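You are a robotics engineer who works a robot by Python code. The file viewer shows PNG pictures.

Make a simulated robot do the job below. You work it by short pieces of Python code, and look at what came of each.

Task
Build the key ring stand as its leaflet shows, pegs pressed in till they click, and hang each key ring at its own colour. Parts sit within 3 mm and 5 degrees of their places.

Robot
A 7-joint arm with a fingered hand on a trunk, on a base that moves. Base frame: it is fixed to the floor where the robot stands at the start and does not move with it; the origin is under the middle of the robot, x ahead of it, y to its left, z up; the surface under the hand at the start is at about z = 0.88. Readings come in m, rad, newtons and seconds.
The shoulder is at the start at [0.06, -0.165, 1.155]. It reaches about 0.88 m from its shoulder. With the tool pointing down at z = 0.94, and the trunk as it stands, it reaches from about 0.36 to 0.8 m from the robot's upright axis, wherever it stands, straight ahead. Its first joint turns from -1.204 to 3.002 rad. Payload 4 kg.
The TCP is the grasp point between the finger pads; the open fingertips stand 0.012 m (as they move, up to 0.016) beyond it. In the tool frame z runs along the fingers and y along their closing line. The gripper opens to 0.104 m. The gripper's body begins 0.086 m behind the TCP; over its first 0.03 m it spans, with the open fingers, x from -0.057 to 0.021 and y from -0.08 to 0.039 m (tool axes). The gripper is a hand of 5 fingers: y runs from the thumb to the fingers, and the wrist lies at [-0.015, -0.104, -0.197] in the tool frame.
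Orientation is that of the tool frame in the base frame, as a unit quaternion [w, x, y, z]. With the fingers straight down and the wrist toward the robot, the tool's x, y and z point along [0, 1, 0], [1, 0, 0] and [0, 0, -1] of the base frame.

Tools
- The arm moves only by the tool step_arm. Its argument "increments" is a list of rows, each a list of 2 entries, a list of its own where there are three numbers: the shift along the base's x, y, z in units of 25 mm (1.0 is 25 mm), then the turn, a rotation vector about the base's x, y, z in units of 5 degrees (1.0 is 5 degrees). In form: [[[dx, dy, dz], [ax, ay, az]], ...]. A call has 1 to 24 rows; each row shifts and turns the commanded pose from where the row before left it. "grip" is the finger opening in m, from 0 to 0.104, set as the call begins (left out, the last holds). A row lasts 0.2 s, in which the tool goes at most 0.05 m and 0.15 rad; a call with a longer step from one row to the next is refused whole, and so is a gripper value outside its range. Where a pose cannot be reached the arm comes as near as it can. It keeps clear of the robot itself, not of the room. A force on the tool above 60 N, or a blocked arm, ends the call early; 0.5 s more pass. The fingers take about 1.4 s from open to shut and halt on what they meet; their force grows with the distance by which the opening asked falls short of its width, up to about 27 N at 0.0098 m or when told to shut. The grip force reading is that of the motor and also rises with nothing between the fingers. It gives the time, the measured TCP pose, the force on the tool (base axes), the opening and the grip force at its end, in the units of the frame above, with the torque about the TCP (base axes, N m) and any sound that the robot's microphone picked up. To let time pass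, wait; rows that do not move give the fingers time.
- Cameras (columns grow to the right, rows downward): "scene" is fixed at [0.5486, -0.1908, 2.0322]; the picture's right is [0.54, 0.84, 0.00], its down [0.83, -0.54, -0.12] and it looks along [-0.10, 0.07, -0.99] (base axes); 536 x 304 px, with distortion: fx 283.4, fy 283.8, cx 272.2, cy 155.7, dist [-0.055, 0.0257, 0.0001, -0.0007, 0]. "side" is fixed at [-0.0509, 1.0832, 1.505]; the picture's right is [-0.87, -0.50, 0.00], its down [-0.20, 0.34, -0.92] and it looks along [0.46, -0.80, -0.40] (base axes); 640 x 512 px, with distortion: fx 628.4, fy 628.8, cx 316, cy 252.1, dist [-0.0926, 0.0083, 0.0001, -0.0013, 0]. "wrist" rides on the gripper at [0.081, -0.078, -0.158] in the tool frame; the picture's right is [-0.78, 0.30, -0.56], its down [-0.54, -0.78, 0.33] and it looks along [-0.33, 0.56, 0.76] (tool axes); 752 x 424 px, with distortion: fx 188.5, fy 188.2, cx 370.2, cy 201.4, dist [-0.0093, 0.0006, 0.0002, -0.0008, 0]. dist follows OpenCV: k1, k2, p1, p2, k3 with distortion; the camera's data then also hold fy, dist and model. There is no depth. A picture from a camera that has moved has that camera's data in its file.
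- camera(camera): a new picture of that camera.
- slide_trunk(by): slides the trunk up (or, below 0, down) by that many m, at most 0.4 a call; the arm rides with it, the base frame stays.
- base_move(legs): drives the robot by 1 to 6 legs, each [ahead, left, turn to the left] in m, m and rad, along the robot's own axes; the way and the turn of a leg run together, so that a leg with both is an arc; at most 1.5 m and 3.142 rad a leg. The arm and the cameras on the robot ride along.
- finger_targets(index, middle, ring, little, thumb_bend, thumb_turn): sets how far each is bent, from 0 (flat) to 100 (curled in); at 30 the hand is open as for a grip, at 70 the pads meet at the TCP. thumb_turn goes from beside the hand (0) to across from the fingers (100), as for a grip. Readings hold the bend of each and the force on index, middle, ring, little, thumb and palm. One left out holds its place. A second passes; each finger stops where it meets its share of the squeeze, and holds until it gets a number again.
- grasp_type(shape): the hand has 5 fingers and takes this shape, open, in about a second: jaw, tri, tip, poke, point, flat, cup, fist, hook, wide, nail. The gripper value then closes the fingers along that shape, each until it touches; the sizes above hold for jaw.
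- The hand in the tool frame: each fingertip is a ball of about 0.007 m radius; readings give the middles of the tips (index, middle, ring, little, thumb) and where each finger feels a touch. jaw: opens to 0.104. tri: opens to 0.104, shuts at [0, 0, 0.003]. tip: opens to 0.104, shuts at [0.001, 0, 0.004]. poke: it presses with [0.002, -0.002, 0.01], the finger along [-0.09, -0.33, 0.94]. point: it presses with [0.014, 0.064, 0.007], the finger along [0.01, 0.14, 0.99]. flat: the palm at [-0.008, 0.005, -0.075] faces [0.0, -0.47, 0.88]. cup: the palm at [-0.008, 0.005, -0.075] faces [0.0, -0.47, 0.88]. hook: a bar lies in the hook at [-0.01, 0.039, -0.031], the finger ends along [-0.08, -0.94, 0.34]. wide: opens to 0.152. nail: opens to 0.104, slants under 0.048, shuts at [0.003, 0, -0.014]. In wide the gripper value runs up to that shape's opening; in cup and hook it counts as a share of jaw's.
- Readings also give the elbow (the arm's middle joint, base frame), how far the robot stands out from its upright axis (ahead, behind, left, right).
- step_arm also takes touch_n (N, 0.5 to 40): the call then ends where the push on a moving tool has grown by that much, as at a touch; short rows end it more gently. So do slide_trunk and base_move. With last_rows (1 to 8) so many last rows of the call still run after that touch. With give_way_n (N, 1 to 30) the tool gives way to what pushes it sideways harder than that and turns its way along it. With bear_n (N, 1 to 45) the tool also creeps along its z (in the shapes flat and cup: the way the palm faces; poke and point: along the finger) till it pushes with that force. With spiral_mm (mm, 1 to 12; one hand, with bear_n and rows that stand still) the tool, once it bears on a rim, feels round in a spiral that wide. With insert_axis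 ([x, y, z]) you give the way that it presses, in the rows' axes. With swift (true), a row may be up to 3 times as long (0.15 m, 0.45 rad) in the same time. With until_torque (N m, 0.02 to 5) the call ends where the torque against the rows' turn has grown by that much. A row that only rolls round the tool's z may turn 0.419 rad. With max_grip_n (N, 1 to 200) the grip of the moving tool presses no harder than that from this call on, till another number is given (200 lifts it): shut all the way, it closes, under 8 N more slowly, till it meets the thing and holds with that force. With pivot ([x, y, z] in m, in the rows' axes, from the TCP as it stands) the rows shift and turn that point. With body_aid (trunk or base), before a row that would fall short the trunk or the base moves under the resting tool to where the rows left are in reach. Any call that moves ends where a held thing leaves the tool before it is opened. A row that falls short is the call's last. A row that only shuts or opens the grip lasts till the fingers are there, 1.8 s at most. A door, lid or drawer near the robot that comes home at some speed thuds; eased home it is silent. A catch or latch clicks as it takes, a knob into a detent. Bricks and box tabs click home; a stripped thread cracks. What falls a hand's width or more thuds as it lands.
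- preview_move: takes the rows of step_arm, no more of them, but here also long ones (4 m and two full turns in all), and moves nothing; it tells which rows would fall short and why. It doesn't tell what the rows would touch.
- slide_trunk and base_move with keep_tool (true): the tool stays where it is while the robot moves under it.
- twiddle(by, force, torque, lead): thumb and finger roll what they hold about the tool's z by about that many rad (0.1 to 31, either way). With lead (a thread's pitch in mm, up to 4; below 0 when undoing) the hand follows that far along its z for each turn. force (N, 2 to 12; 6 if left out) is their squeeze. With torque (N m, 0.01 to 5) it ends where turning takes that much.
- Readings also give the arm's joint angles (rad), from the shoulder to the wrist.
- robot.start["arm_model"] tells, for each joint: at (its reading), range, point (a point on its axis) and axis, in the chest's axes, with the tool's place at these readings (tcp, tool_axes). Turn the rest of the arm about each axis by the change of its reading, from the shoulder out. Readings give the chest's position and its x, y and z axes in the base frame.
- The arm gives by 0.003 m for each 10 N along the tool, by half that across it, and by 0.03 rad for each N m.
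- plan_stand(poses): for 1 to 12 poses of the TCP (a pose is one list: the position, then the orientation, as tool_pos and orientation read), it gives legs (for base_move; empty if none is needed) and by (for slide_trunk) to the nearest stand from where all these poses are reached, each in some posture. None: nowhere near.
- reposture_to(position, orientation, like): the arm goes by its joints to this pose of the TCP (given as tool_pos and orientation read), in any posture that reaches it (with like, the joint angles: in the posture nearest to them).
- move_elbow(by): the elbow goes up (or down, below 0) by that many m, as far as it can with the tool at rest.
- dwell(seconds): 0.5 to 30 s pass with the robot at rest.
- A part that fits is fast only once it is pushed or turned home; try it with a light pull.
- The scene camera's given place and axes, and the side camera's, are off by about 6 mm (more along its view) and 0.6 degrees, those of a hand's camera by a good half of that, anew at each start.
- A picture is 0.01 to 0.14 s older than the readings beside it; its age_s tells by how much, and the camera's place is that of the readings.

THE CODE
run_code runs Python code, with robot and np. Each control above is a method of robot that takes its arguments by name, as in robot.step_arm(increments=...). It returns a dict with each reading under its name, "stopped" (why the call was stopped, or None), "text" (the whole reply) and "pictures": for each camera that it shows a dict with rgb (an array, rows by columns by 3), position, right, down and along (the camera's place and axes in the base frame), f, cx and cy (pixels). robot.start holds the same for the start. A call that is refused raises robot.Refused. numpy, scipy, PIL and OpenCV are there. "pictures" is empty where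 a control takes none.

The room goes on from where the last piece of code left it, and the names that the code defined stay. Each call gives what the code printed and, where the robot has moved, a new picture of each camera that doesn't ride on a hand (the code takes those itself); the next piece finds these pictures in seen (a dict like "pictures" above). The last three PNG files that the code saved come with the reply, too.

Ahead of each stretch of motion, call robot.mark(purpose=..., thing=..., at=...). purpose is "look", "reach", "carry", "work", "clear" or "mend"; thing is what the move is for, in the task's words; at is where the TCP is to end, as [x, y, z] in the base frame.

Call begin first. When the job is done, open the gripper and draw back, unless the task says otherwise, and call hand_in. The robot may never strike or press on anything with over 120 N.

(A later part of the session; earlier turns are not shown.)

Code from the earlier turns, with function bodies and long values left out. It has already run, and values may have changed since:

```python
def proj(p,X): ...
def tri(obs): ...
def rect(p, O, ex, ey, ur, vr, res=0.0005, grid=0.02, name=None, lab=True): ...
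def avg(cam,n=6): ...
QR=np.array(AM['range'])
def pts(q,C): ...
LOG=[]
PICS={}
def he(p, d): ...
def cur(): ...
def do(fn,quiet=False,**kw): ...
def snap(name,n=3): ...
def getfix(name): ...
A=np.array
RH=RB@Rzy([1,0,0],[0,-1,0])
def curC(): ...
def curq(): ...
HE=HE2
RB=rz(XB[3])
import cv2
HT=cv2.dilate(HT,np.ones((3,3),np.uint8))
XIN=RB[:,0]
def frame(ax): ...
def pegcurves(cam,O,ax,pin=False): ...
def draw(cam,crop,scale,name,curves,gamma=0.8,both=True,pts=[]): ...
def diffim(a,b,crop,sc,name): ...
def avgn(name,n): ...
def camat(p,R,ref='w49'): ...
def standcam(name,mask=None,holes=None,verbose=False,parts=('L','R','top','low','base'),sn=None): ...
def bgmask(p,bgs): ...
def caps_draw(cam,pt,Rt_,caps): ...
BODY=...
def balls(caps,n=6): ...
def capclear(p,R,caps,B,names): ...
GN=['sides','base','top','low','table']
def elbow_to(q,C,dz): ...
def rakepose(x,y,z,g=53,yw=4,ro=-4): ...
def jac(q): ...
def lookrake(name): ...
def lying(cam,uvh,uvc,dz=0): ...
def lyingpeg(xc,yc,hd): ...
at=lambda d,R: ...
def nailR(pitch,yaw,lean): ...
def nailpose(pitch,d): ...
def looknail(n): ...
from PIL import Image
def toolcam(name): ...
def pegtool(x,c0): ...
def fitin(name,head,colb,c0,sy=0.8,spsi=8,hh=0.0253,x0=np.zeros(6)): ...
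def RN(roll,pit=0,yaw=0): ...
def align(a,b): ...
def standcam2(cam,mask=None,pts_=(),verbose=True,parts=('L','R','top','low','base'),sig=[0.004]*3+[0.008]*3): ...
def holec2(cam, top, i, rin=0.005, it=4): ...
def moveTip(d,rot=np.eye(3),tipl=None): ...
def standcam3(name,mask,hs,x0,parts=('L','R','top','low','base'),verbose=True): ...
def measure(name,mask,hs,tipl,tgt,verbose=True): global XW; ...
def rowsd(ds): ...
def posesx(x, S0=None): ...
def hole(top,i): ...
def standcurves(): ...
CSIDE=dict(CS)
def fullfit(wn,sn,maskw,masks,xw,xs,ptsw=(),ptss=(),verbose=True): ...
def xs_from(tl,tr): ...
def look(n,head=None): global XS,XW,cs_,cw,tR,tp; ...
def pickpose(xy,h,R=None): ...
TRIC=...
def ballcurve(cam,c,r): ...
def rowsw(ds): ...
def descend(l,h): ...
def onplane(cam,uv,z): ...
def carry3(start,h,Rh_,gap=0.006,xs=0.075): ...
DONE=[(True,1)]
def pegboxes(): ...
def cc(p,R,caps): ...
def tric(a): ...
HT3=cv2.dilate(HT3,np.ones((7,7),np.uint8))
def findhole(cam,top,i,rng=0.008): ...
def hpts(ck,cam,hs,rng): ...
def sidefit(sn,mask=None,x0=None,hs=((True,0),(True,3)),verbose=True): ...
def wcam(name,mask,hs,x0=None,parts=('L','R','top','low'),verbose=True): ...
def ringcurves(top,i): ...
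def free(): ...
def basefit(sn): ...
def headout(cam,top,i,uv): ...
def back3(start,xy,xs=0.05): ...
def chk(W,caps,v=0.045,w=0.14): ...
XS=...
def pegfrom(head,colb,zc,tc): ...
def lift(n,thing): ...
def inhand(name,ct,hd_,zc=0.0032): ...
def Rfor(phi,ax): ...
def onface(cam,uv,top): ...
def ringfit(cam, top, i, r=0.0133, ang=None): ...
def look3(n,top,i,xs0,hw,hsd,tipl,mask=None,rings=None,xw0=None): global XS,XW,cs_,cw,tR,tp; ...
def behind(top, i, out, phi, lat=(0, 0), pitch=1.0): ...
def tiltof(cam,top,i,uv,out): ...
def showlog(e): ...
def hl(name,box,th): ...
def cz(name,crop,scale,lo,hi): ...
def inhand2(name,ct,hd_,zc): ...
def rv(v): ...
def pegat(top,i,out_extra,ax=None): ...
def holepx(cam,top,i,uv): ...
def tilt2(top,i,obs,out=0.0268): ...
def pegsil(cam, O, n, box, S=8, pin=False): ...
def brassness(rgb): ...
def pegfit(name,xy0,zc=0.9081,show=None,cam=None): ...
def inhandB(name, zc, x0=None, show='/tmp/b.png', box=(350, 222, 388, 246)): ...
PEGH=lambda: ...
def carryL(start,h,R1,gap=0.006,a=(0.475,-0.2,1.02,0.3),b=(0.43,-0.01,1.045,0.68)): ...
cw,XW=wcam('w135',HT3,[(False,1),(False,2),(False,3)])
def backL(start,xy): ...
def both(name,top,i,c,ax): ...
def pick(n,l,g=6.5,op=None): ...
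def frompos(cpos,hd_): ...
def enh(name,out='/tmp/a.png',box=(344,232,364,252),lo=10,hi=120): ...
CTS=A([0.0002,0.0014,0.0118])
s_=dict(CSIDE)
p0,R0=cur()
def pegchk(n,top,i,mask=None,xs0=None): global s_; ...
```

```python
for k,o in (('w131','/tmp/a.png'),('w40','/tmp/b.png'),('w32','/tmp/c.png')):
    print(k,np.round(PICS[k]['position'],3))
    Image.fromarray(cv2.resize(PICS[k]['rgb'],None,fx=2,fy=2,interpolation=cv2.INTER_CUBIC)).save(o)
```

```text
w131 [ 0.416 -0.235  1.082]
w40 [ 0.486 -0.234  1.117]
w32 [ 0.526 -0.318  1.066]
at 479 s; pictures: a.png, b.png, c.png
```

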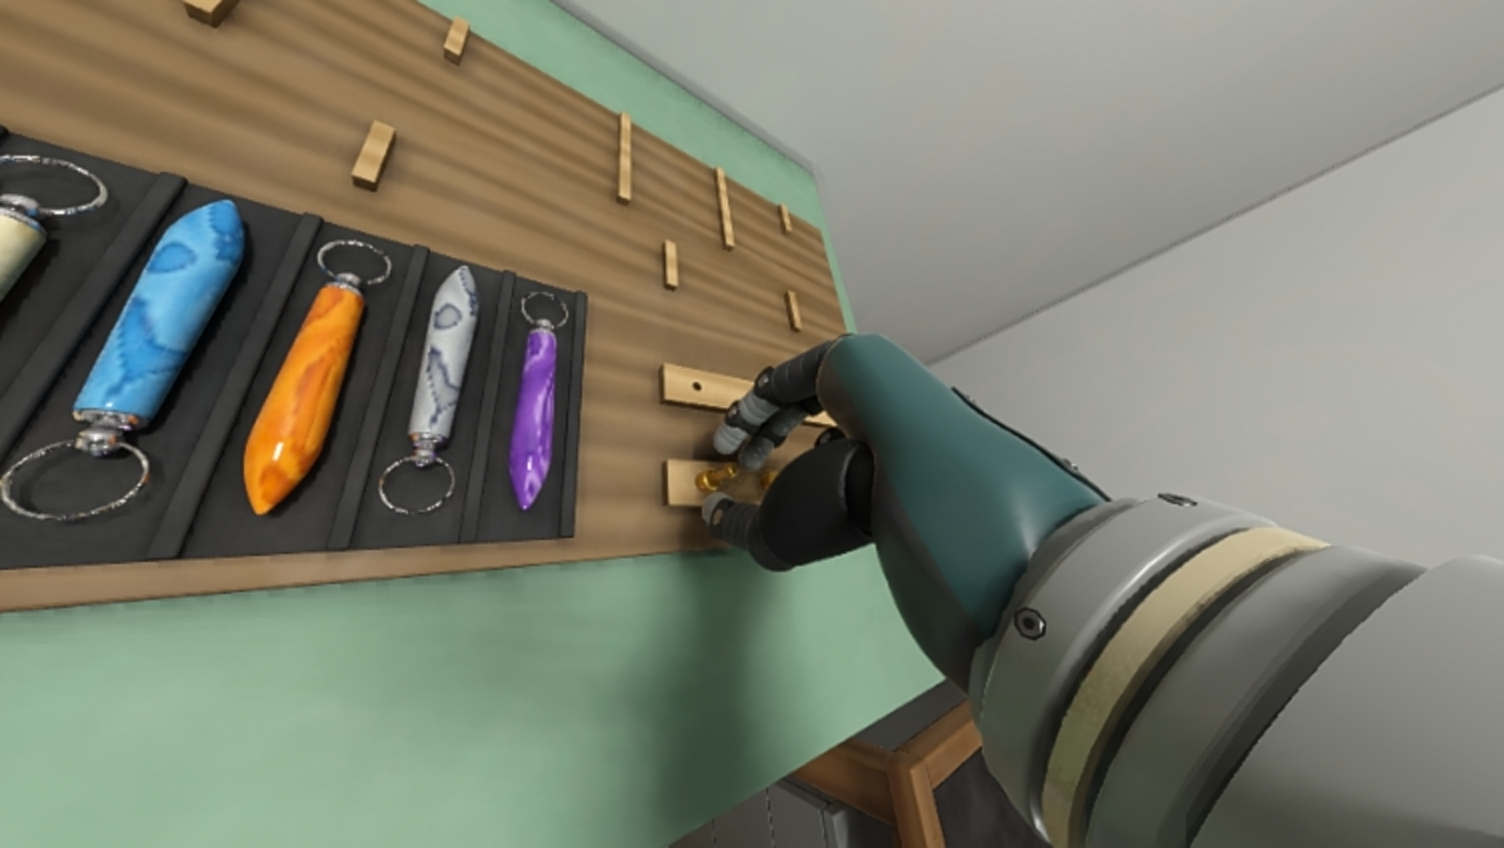

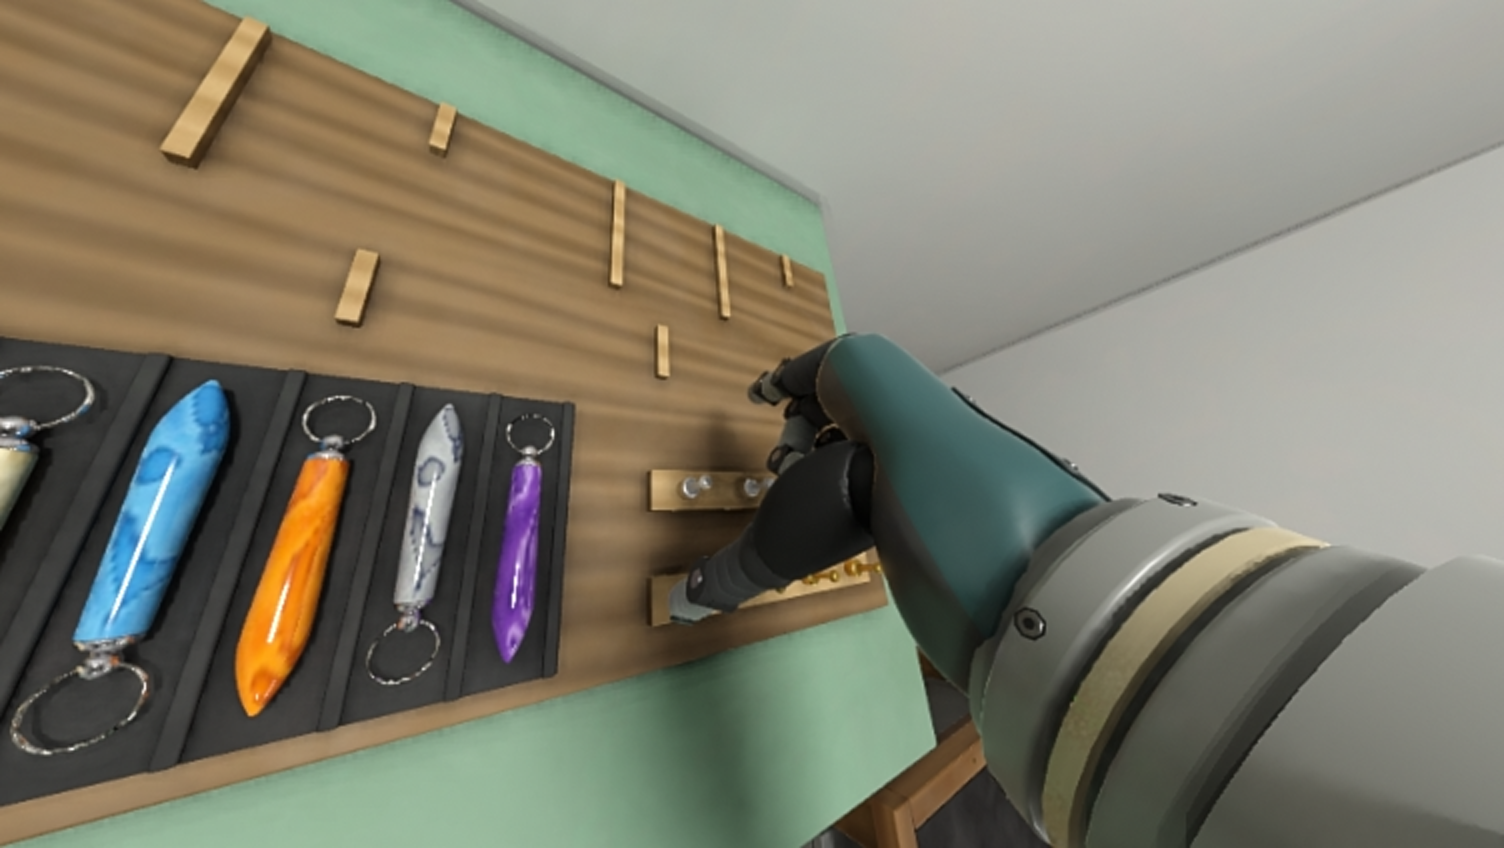

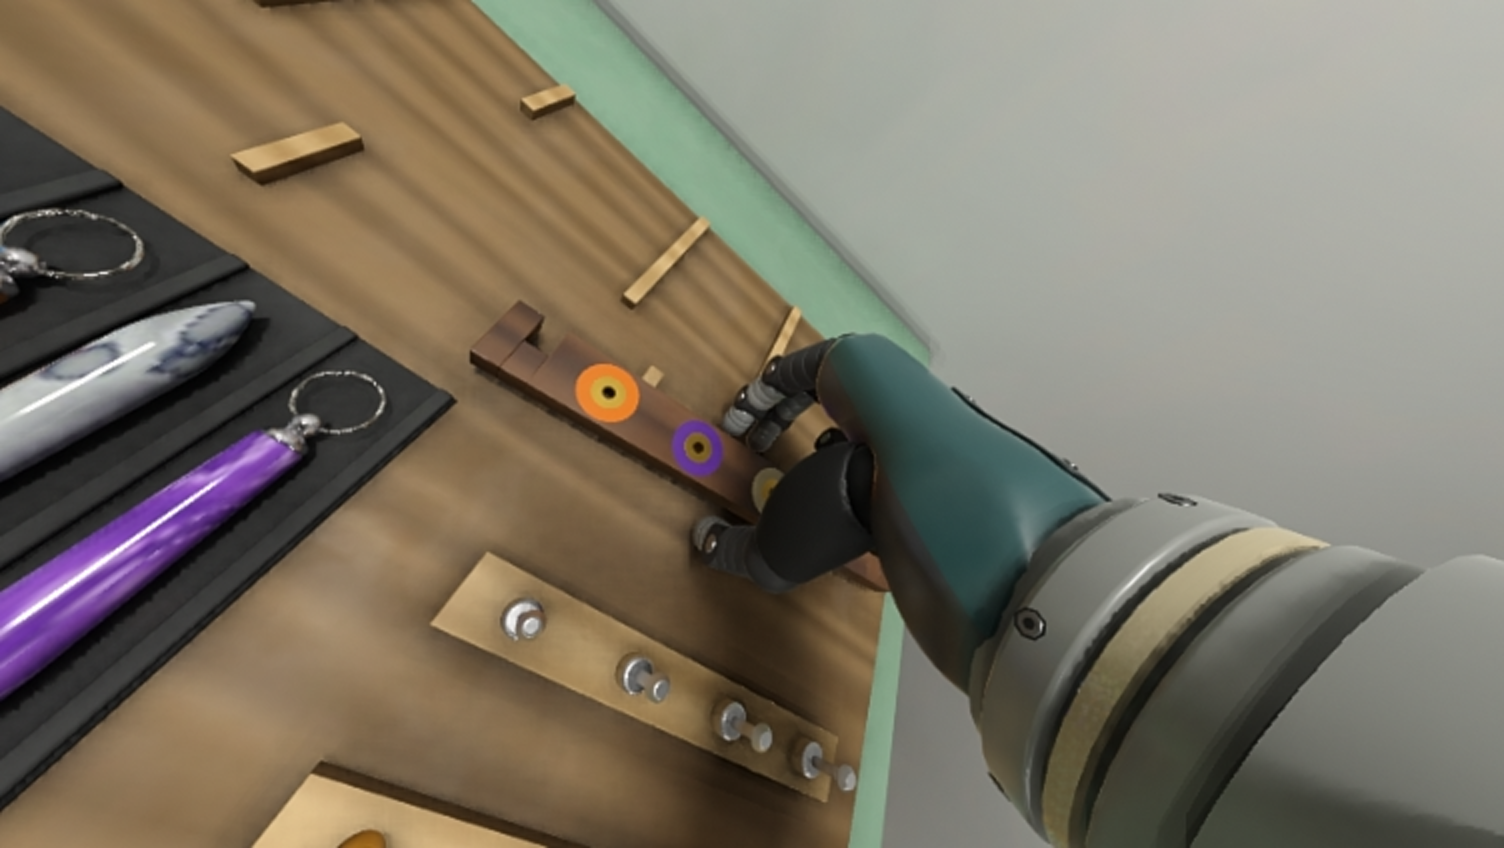

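```python
KY=dict(red=-0.005,green=-0.04,black=-0.076,cream=-0.112,blue=-0.148,orange=-0.184,grey=-0.22,purple=-0.256)
res={}
for k,p in PICS.items():
    if not k.startswith('w') or 'position' not in p: continue
    try: cam=he(p,HE)
    except Exception as e: continue
    for nm,y in KY.items():
        X=A([[0.44,y,0.901],[0.55,y,0.901]])
        if ((X-cam['position'])@A(cam['along'])<0.03).any(): continue
        uv=proj(cam,X)
        if (uv>0).all() and (uv[:,0]<751).all() and (uv[:,1]<423).all() and not HT3[uv[:,1].astype(int),uv[:,0].astype(int)].any():
            res.setdefault(nm,[]).append((round(float(np.linalg.norm(uv[0]-uv[1]))),k))
for nm in KY: print(nm,sorted(res.get(nm,[]),reverse=True)[:14])
```

```text
red [(136, 'w18'), (132, 'w190'), (129, 'w191'), (105, 'w12'), (92, 'w39'), (90, 'w6'), (88, 'w38'), (87, 'w8'), (87, 'w7'), (83, 'w5'), (83, 'w34'), (76, 'w52'), (76, 'w51'), (74, 'w17')]
green [(269, 'w19'), (266, 'w20'), (128, 'w18'), (96, 'w12'), (81, 'w6'), (79, 'w7'), (78, 'w8'), (76, 'w52'), (76, 'w51'), (74, 'w5'), (68, 'w17'), (66, 'w0'), (53, 'w13'), (52, 'w14')]
black [(121, 'w18'), (89, 'w12'), (77, 'w52'), (77, 'w51'), (74, 'w6'), (72, 'w7'), (71, 'w8'), (67, 'w5'), (64, 'w17'), (63, 'w0'), (49, 'w14'), (49, 'w13'), (48, 'w15'), (37, 'w16')]
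cream [(184, 'w4'), (145, 'w9'), (115, 'w18'), (83, 'w12'), (67, 'w6'), (66, 'w8'), (66, 'w7'), (61, 'w5'), (61, 'w0'), (60, 'w17'), (46, 'w15'), (46, 'w14'), (46, 'w13'), (35, 'w16')]
blue [(207, 'w48'), (206, 'w47'), (205, 'w40'), (192, 'w134'), (185, 'w131'), (147, 'w4'), (124, 'w9'), (111, 'w18'), (78, 'w12'), (62, 'w6'), (61, 'w8'), (61, 'w7'), (60, 'w0'), (56, 'w5')]
orange [(226, 'w45'), (225, 'w46'), (222, 'w41'), (219, 'w42'), (208, 'w43'), (207, 'w44'), (169, 'w48'), (169, 'w47'), (168, 'w40'), (164, 'w133'), (164, 'w132'), (152, 'w134'), (148, 'w131'), (123, 'w4')]
grey [(258, 'w77'), (258, 'w76'), (239, 'w73'), (182, 'w46'), (182, 'w45'), (180, 'w41'), (180, 'w148'), (179, 'w42'), (178, 'w149'), (171, 'w43'), (170, 'w44'), (169, 'w150'), (153, 'w147'), (144, 'w48')]
purple [(258, 'w96'), (215, 'w74'), (212, 'w75'), (200, 'w77'), (200, 'w76'), (195, 'w163'), (194, 'w162'), (188, 'w73'), (181, 'w164'), (172, 'w161'), (168, 'w165'), (154, 'w46'), (154, 'w45'), (153, 'w41')]
at 479 s; pictures: none, as the robot has not moved
```

```python
def matview(k,z=0.902,yr=(-0.29,0.03),res=0.0003):
    return rect(he(PICS[k],HE),[0,0,z],[0,-1,0],[1,0,0],(-yr[1],-yr[0]),(0.42,0.58),res=res,grid=0.02)
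Image.fromarray(np.vstack([matview('w18'),matview('w12')])).save('/tmp/a.png')
Image.fromarray(np.vstack([matview('w40'),matview('w131')])).save('/tmp/b.png')
Image.fromarray(np.vstack([matview('w19'),matview('w4')])).save('/tmp/c.png')
for k in ('w18','w12','w40','w131','w19','w4','w9'): print(k,np.round(PICS[k]['position'],3))
```

```text
w18 [ 0.499 -0.058  1.191]
w12 [ 0.465 -0.156  1.37 ]
w40 [ 0.486 -0.234  1.117]
w131 [ 0.416 -0.235  1.082]
w19 [ 0.506 -0.057  1.065]
w4 [0.442 0.054 1.035]
w9 [ 0.49  -0.064  1.282]
at 479 s; pictures: a.png, b.png, c.png
```

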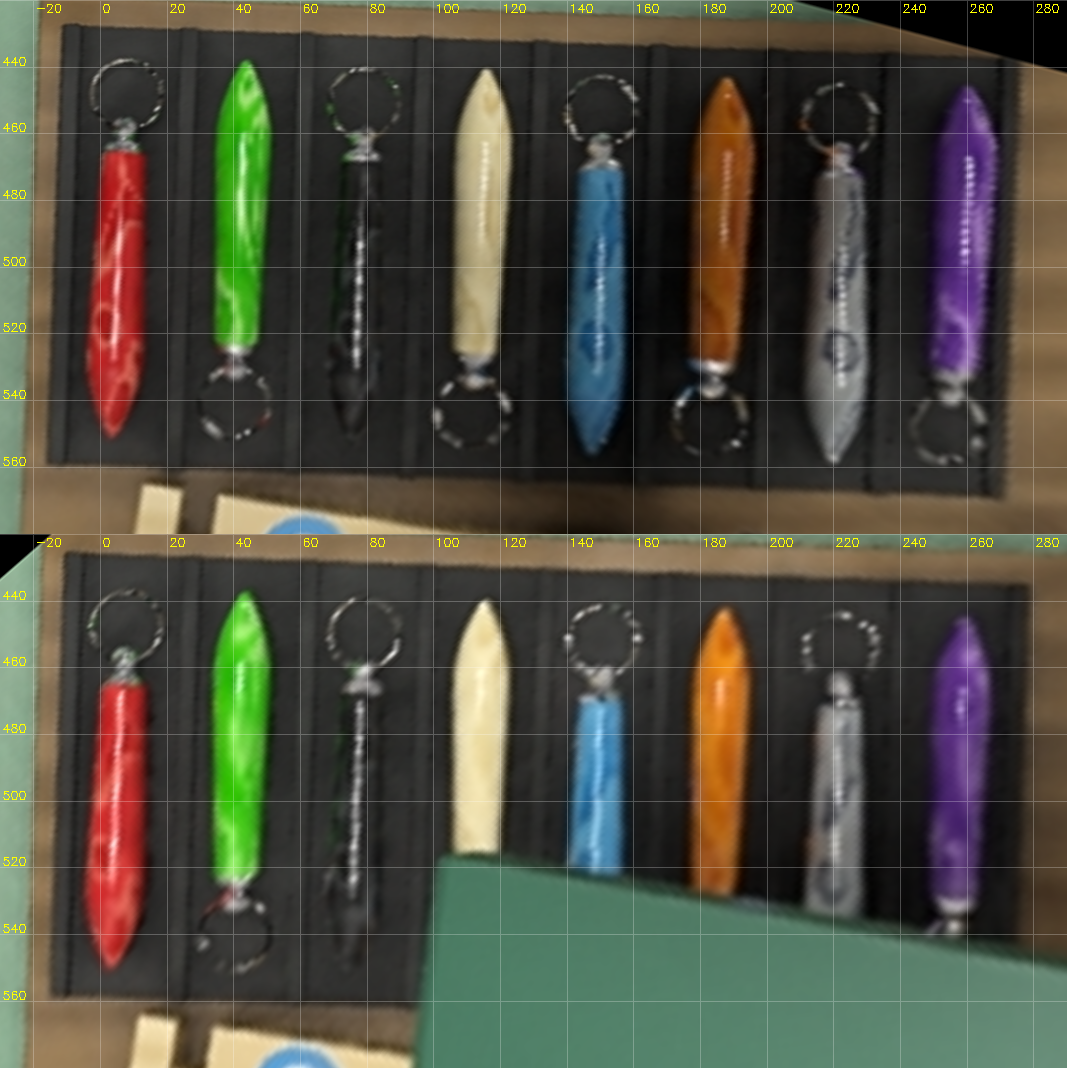

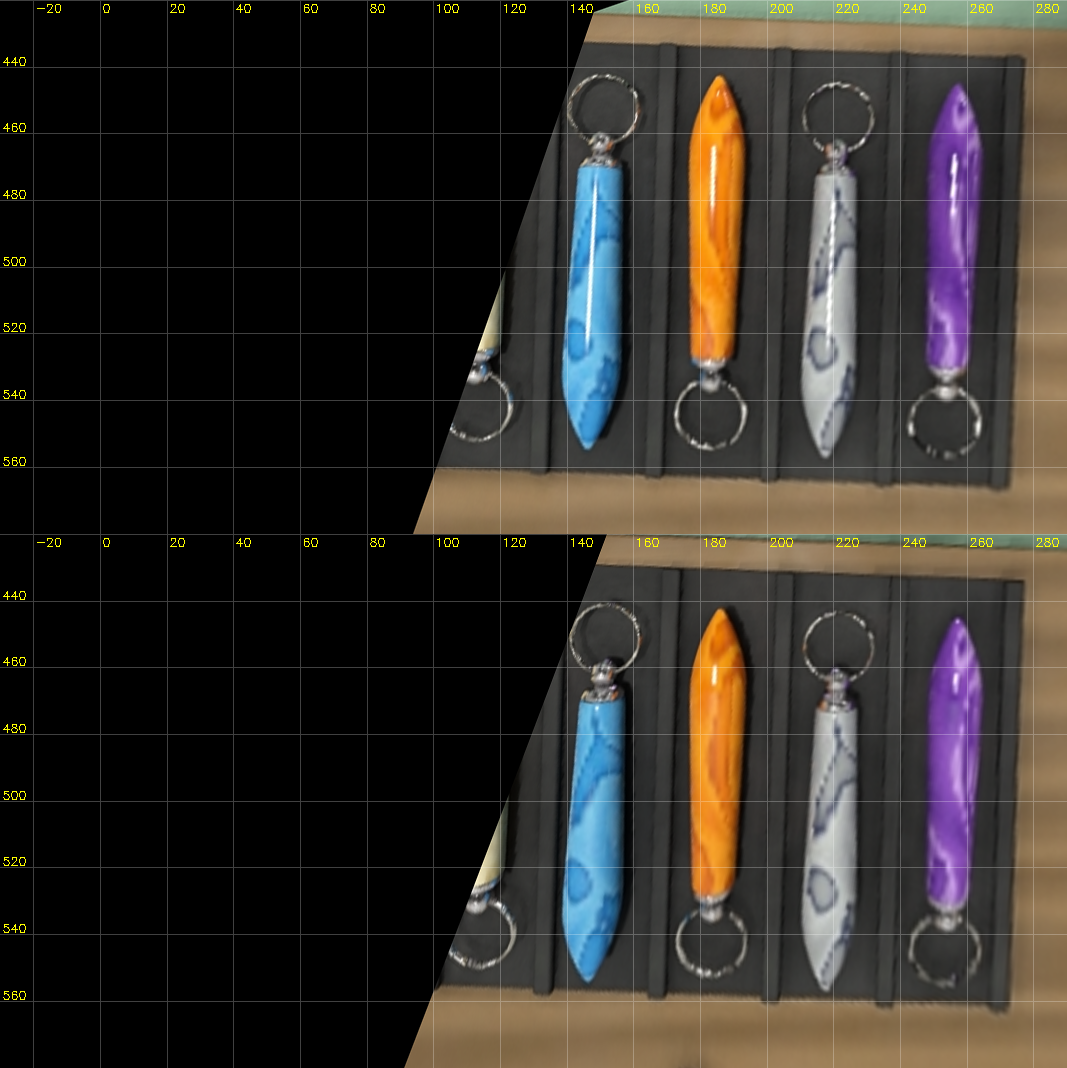

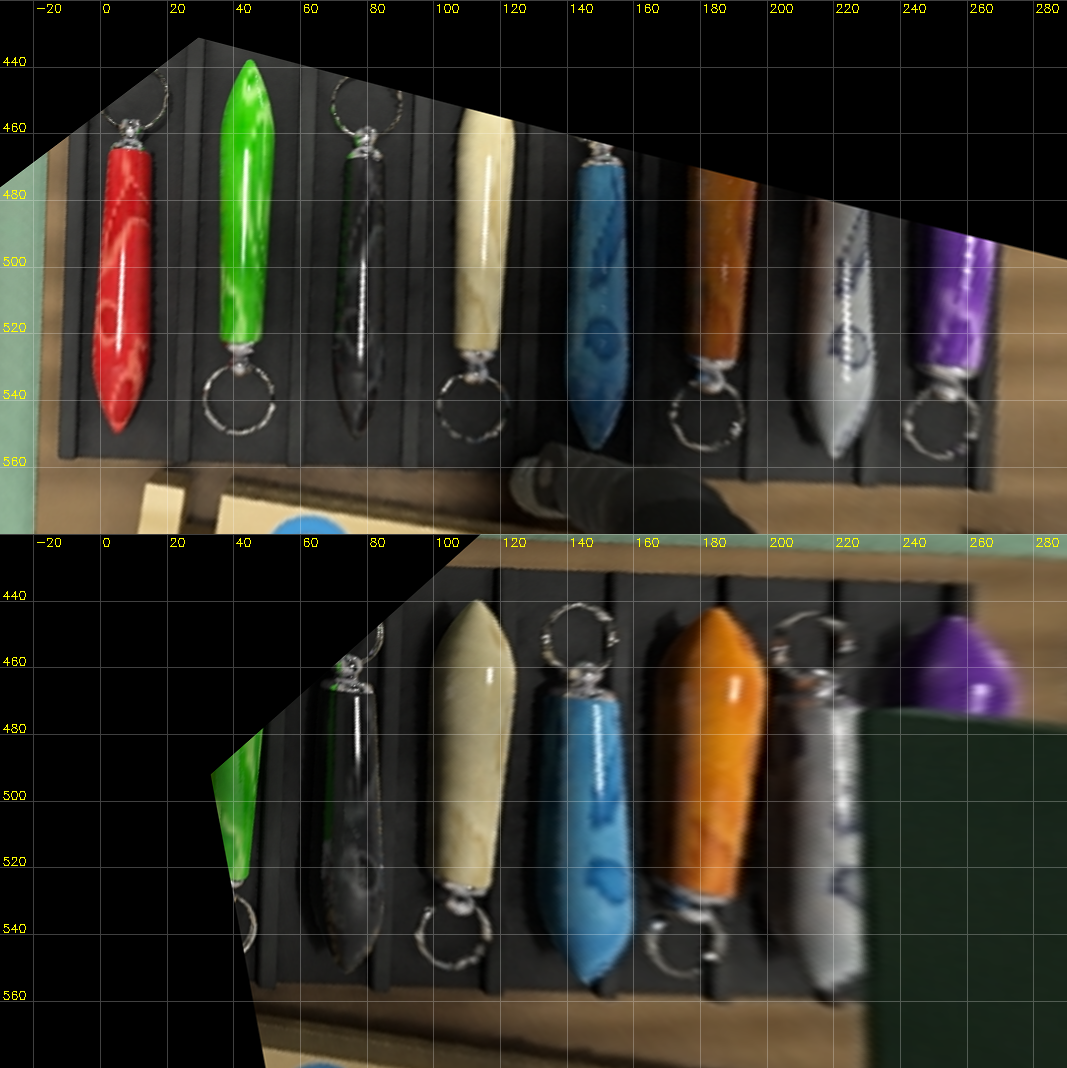

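```python
for k in ('w76','w96','w73','w74','w163','w148','w45','w41','w131','w190','w191','w189','w172'): print(k,np.round(PICS[k]['position'],3))
Image.fromarray(cv2.resize(PICS['w76']['rgb'][:,:400],None,fx=3,fy=3,interpolation=cv2.INTER_CUBIC)).save('/tmp/a.png')
Image.fromarray(cv2.resize(PICS['w191']['rgb'][250:,:260],None,fx=5,fy=5,interpolation=cv2.INTER_CUBIC)).save('/tmp/b.png')
Image.fromarray(cv2.resize(PICS['w163']['rgb'][:,:400],None,fx=3,fy=3,interpolation=cv2.INTER_CUBIC)).save('/tmp/c.png')
```

```text
w76 [ 0.482 -0.281  1.077]
w96 [ 0.472 -0.32   1.073]
w73 [ 0.48  -0.278  1.082]
w74 [ 0.48  -0.279  1.064]
w163 [ 0.42  -0.327  1.064]
w148 [ 0.422 -0.282  1.065]
w45 [ 0.487 -0.238  1.077]
w41 [ 0.486 -0.235  1.076]
w131 [ 0.416 -0.235  1.082]
w190 [0.279 0.052 0.95 ]
w191 [0.279 0.051 0.95 ]
w189 [0.284 0.058 0.95 ]
w172 [0.288 0.098 0.952]
at 479 s; pictures: a.png, b.png, c.png
```

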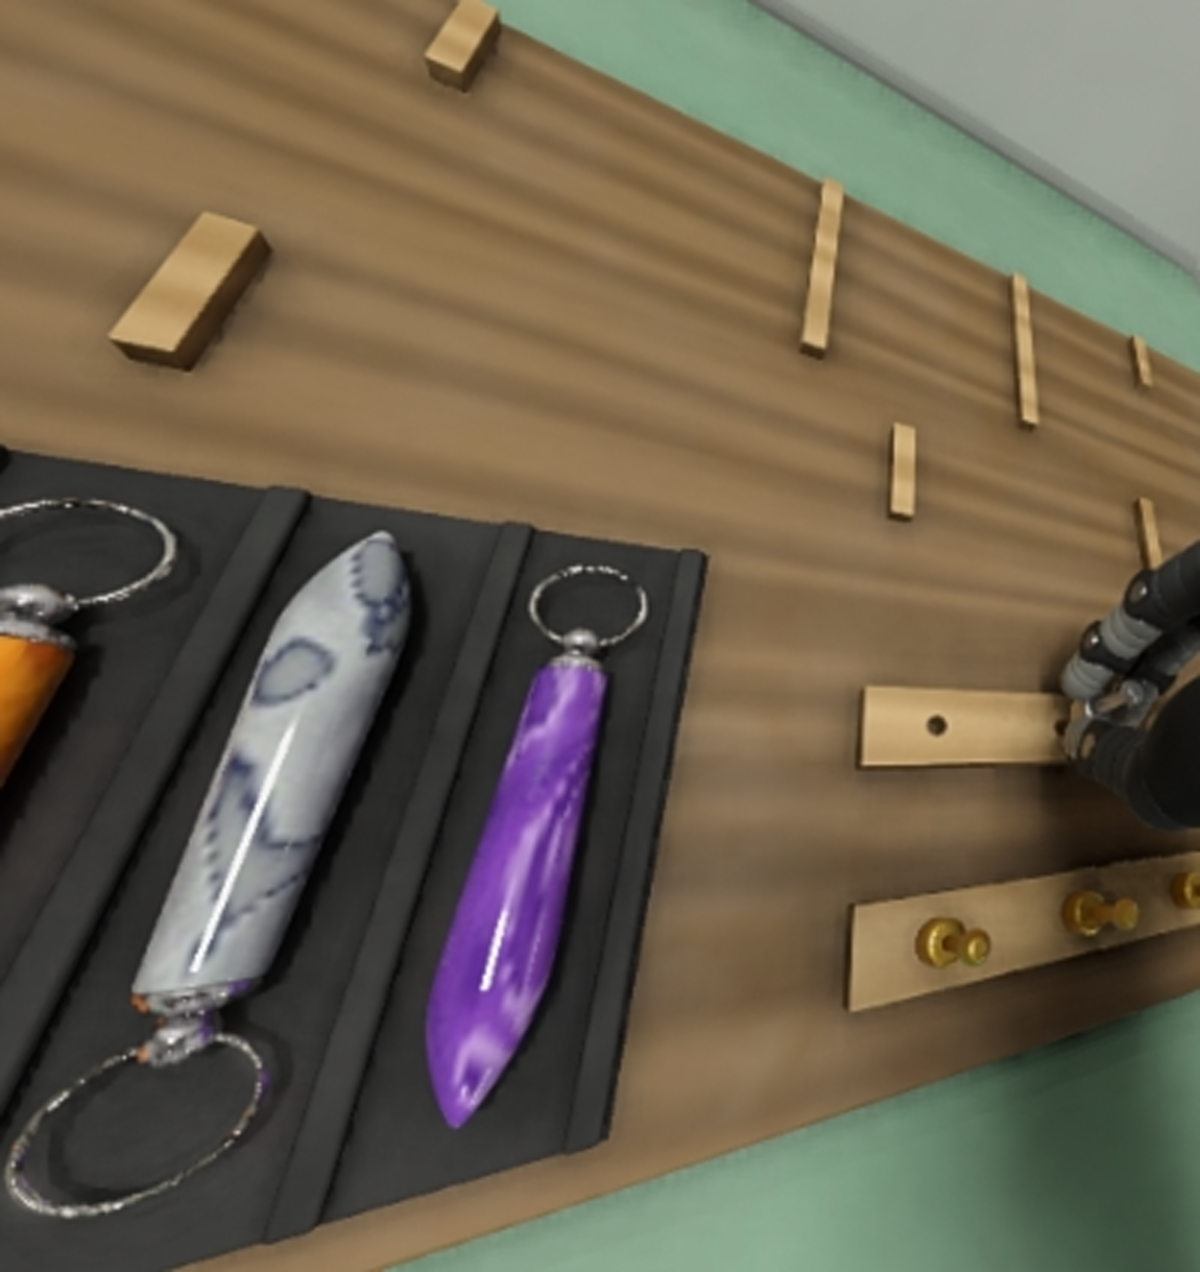

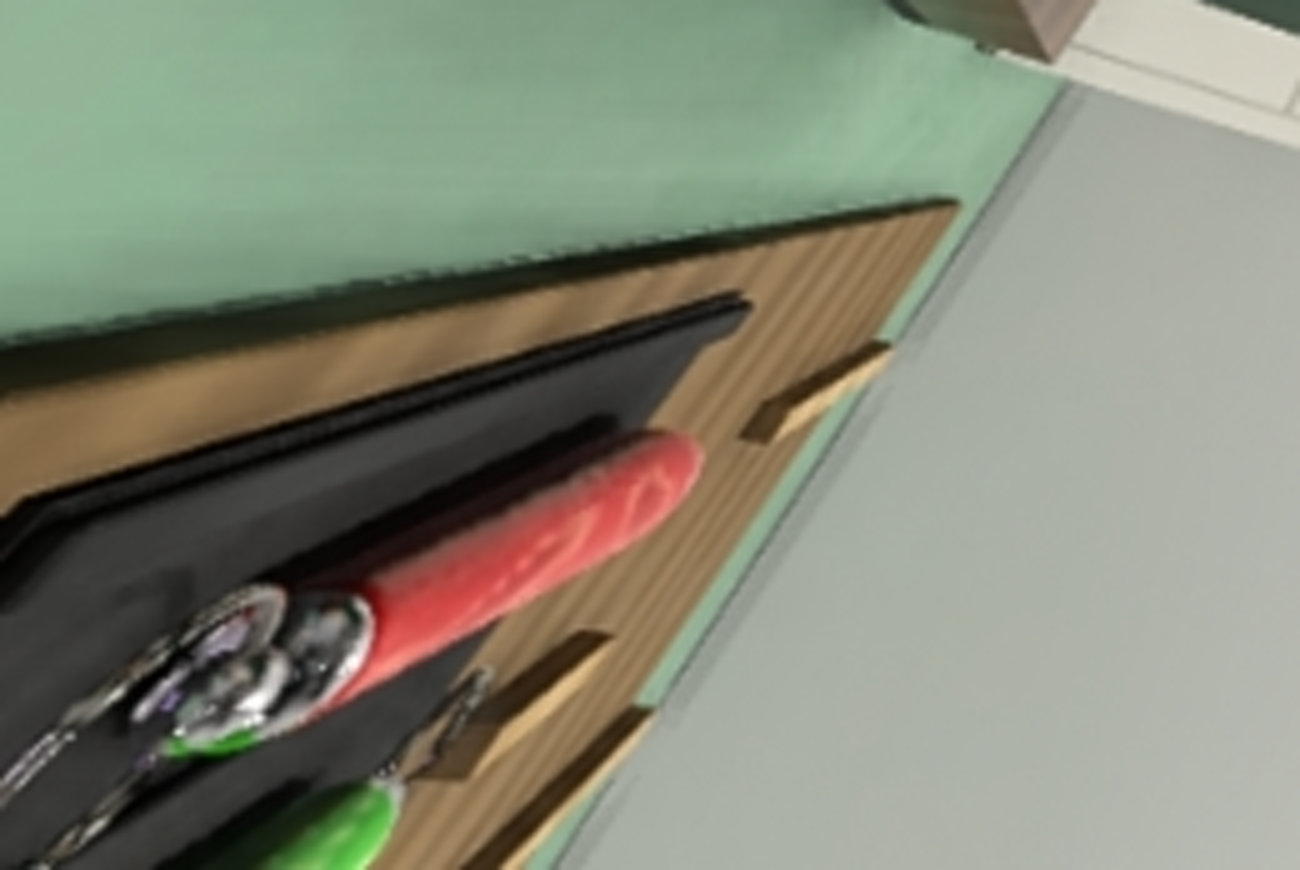

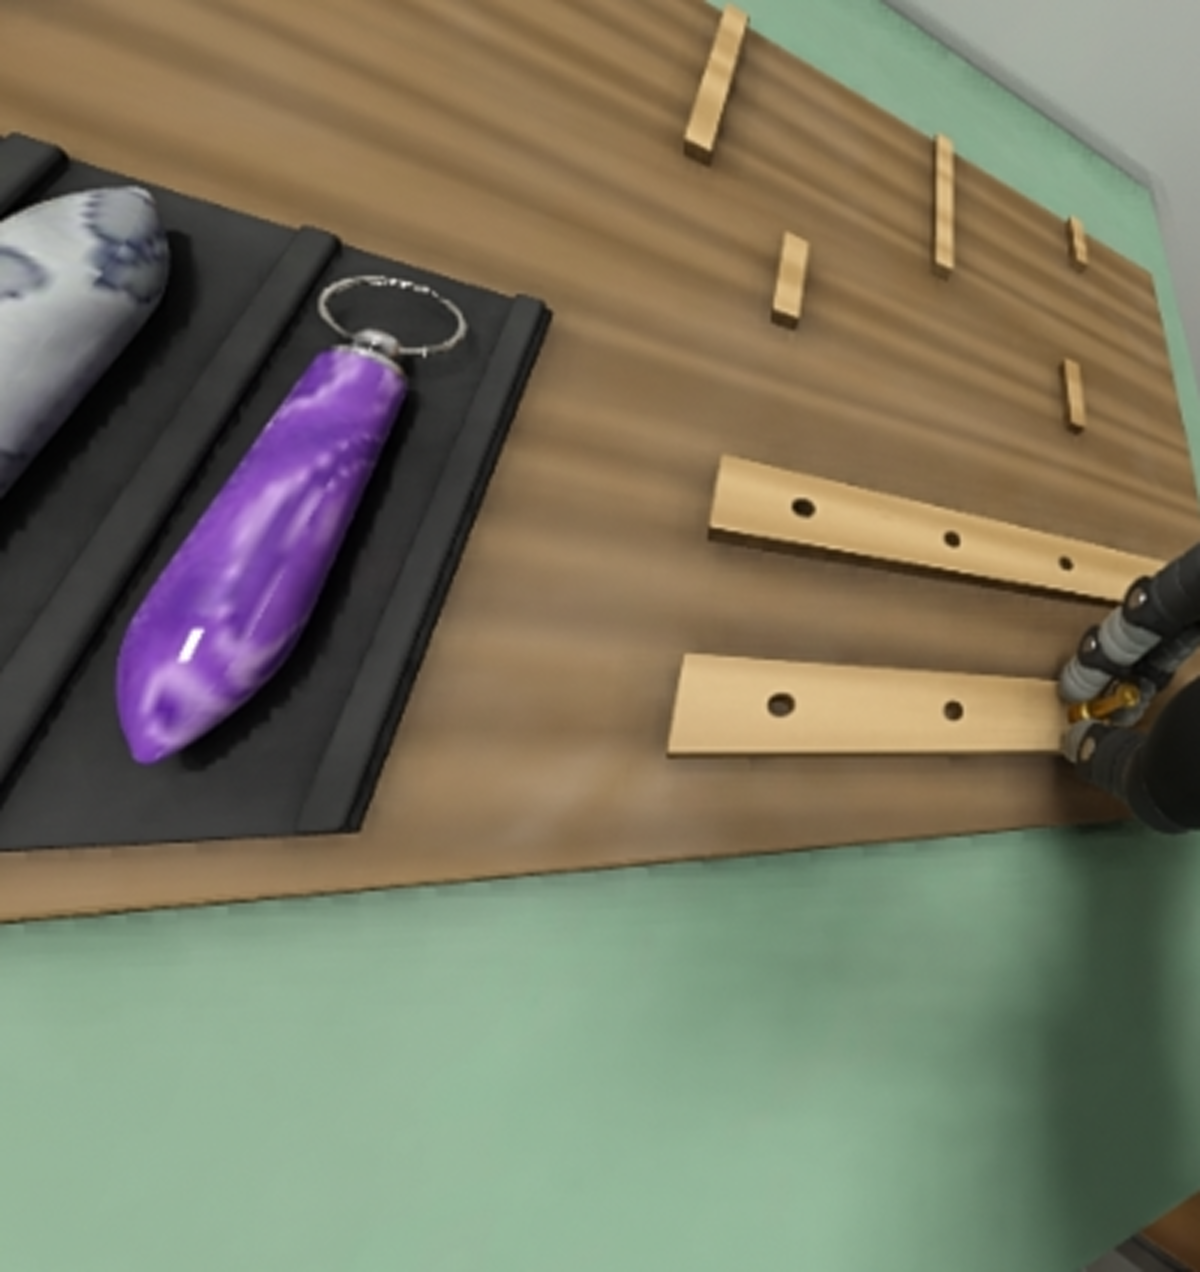

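```python
c76,c163=he(PICS['w76'],HE),he(PICS['w163'],HE)
f3=lambda u,v:A([(u+.5)/3-.5,(v+.5)/3-.5])
for nm,a,b in [('div L',(503,523),(303,227)),('div R',(531,526),(335,236)),('out L',(683,549),(518,295)),('out R',(703,551),(545,303)),('out near R',(601,1138),(348,831)),('ptip',(455,1128),(145,762)),('gtip',(381,534),(137,190)),('pring',(589,607),(393,315)),('pball',(580,641),(373,345))]:
    X,e=tri([(c76,f3(*a)),(c163,f3(*b))]); print(nm,np.round(X,4),e)
Y=robot.start['arm_model']; 
for j in Y['joints'] if 'joints' in Y else Y: print(j)
print(BODY)
```

```text
div L [ 0.5711 -0.2318  0.8899] [array([-0.1,  0. ]), array([0.2, 0. ])]
div R [ 0.5713 -0.2369  0.8904] [array([-0.4,  0.1]), array([ 0.5, -0. ])]
out L [ 0.5724 -0.2689  0.8904] [array([-0.5,  0.2]), array([ 0.6, -0.1])]
out R [ 0.5736 -0.2738  0.8894] [array([-0.3,  0.1]), array([ 0.3, -0. ])]
out near R [ 0.4353 -0.279   0.8889] [array([-0.1,  0.1]), array([ 0.1, -0.1])]
ptip [ 0.4455 -0.2578  0.9001] [array([ 0.4, -0.3]), array([-0.6,  0.2])]
gtip [ 0.5594 -0.2164  0.8978] [array([-0.2,  0.1]), array([0.3, 0. ])]
pring [ 0.5492 -0.2537  0.8956] [array([-0.1,  0.1]), array([ 0.2, -0. ])]
pball [ 0.54   -0.2536  0.895 ] [array([-0.8,  0.3]), array([ 1. , -0.1])]
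at
range
point
axis
slides
tcp
tool_axes
[((0.01, 0.026, -0.086), (-0.044, 0.02, -0.092), 0.013), ((0.01, 0.026, -0.086), (0.002, -0.038, -0.126), 0.014), ((-0.044, 0.02, -0.092), (-0.032, -0.038, -0.126), 0.014), ((-0.015, -0.053, -0.122), (-0.015, -0.085, -0.17), 0.031), ((-0.015, -0.104, -0.197), (-0.015, -0.104, -0.197), 0.053), ((0.086, -0.086, -0.168), (0.086, -0.086, -0.168), 0.021)]
at 479 s; pictures: none, as the robot has not moved
```

```python
print(np.round(QR,2)); print(TRIC[-4:]); print(GN); print(np.round(pts(curq(),curC()),3)); print(RH); print(np.round(A(Y['axis']),2))
for fn,kw,r_ in LOG:
    if fn in ('base_move','slide_trunk','move_elbow','reposture_to'): print(fn,kw,r_['t'],r_.get('robot x, y, heading'))
```

```text
[[-1.15  2.97]
 [-0.4   2.57]
 [-2.57  2.57]
 [ 0.03  2.51]
 [-2.86  2.86]
 [-2.01  2.01]
 [-3.    3.  ]]
[((-0.025, -0.003, -0.04), (-0.026, 0.022, -0.045), 0.008), ((-0.026, 0.022, -0.045), (-0.027, 0.026, -0.086), 0.009), ((-0.038, -0.003, -0.05), (-0.042, 0.018, -0.055), 0.008), ((-0.042, 0.018, -0.055), (-0.044, 0.02, -0.09), 0.009)]
['sides', 'base', 'top', 'low', 'table']
[[-0.023 -0.062  1.157]
 [-0.023 -0.132  1.157]
 [ 0.05  -0.187  1.112]
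 [ 0.231 -0.298  1.003]
 [ 0.246 -0.195  1.01 ]
 [ 0.241  0.02   1.044]
 [ 0.284  0.053  1.046]]
[[ 0.     -0.0398  0.9992]
 [ 0.     -0.9992 -0.0398]
 [ 1.      0.      0.    ]]
[[ 0.   -1.    0.  ]
 [ 0.05 -0.   -1.  ]
 [ 0.88 -0.47  0.05]
 [-0.24 -0.37  0.9 ]
 [ 0.08  0.91  0.4 ]
 [-0.75  0.32 -0.57]
 [ 0.61 -0.   -0.8 ]]
base_move {'legs': [[-0.048, 0.305, -0.17]]} 14.2 [-0.0223, 0.305, -0.172]
base_move {'legs': [[0.06647961653646961, -0.45172082654748047, 0.172]]} 26.5 [0.0057, -0.1545, -0.002]
base_move {'legs': [[-0.08305410086974882, 0.6638052498918189, -0.168]]} 38.6 [-0.0227, 0.5122, -0.174]
base_move {'legs': [[-0.020108990155693365, -0.4861946999203247, 0.174]]} 52.9 [-0.0837, 0.0288, -0.002]
reposture_to {'position': [0.5897576325543202, -0.12392815052331882, 1.03], 'orientation': [0.0, 0.6497845349672635, 0.7601184500572113, 0.0], 'like': [1.5611574003638327, 0.7418913347647064, -1.3427010794377523, 1.4731692047381675, 1.1913790137404119, -1.2443595749277774, 0.5910993198188741]} 60.4 [-0.0837, 0.0286, -0.002]
at 479 s; pictures: none, as the robot has not moved
```

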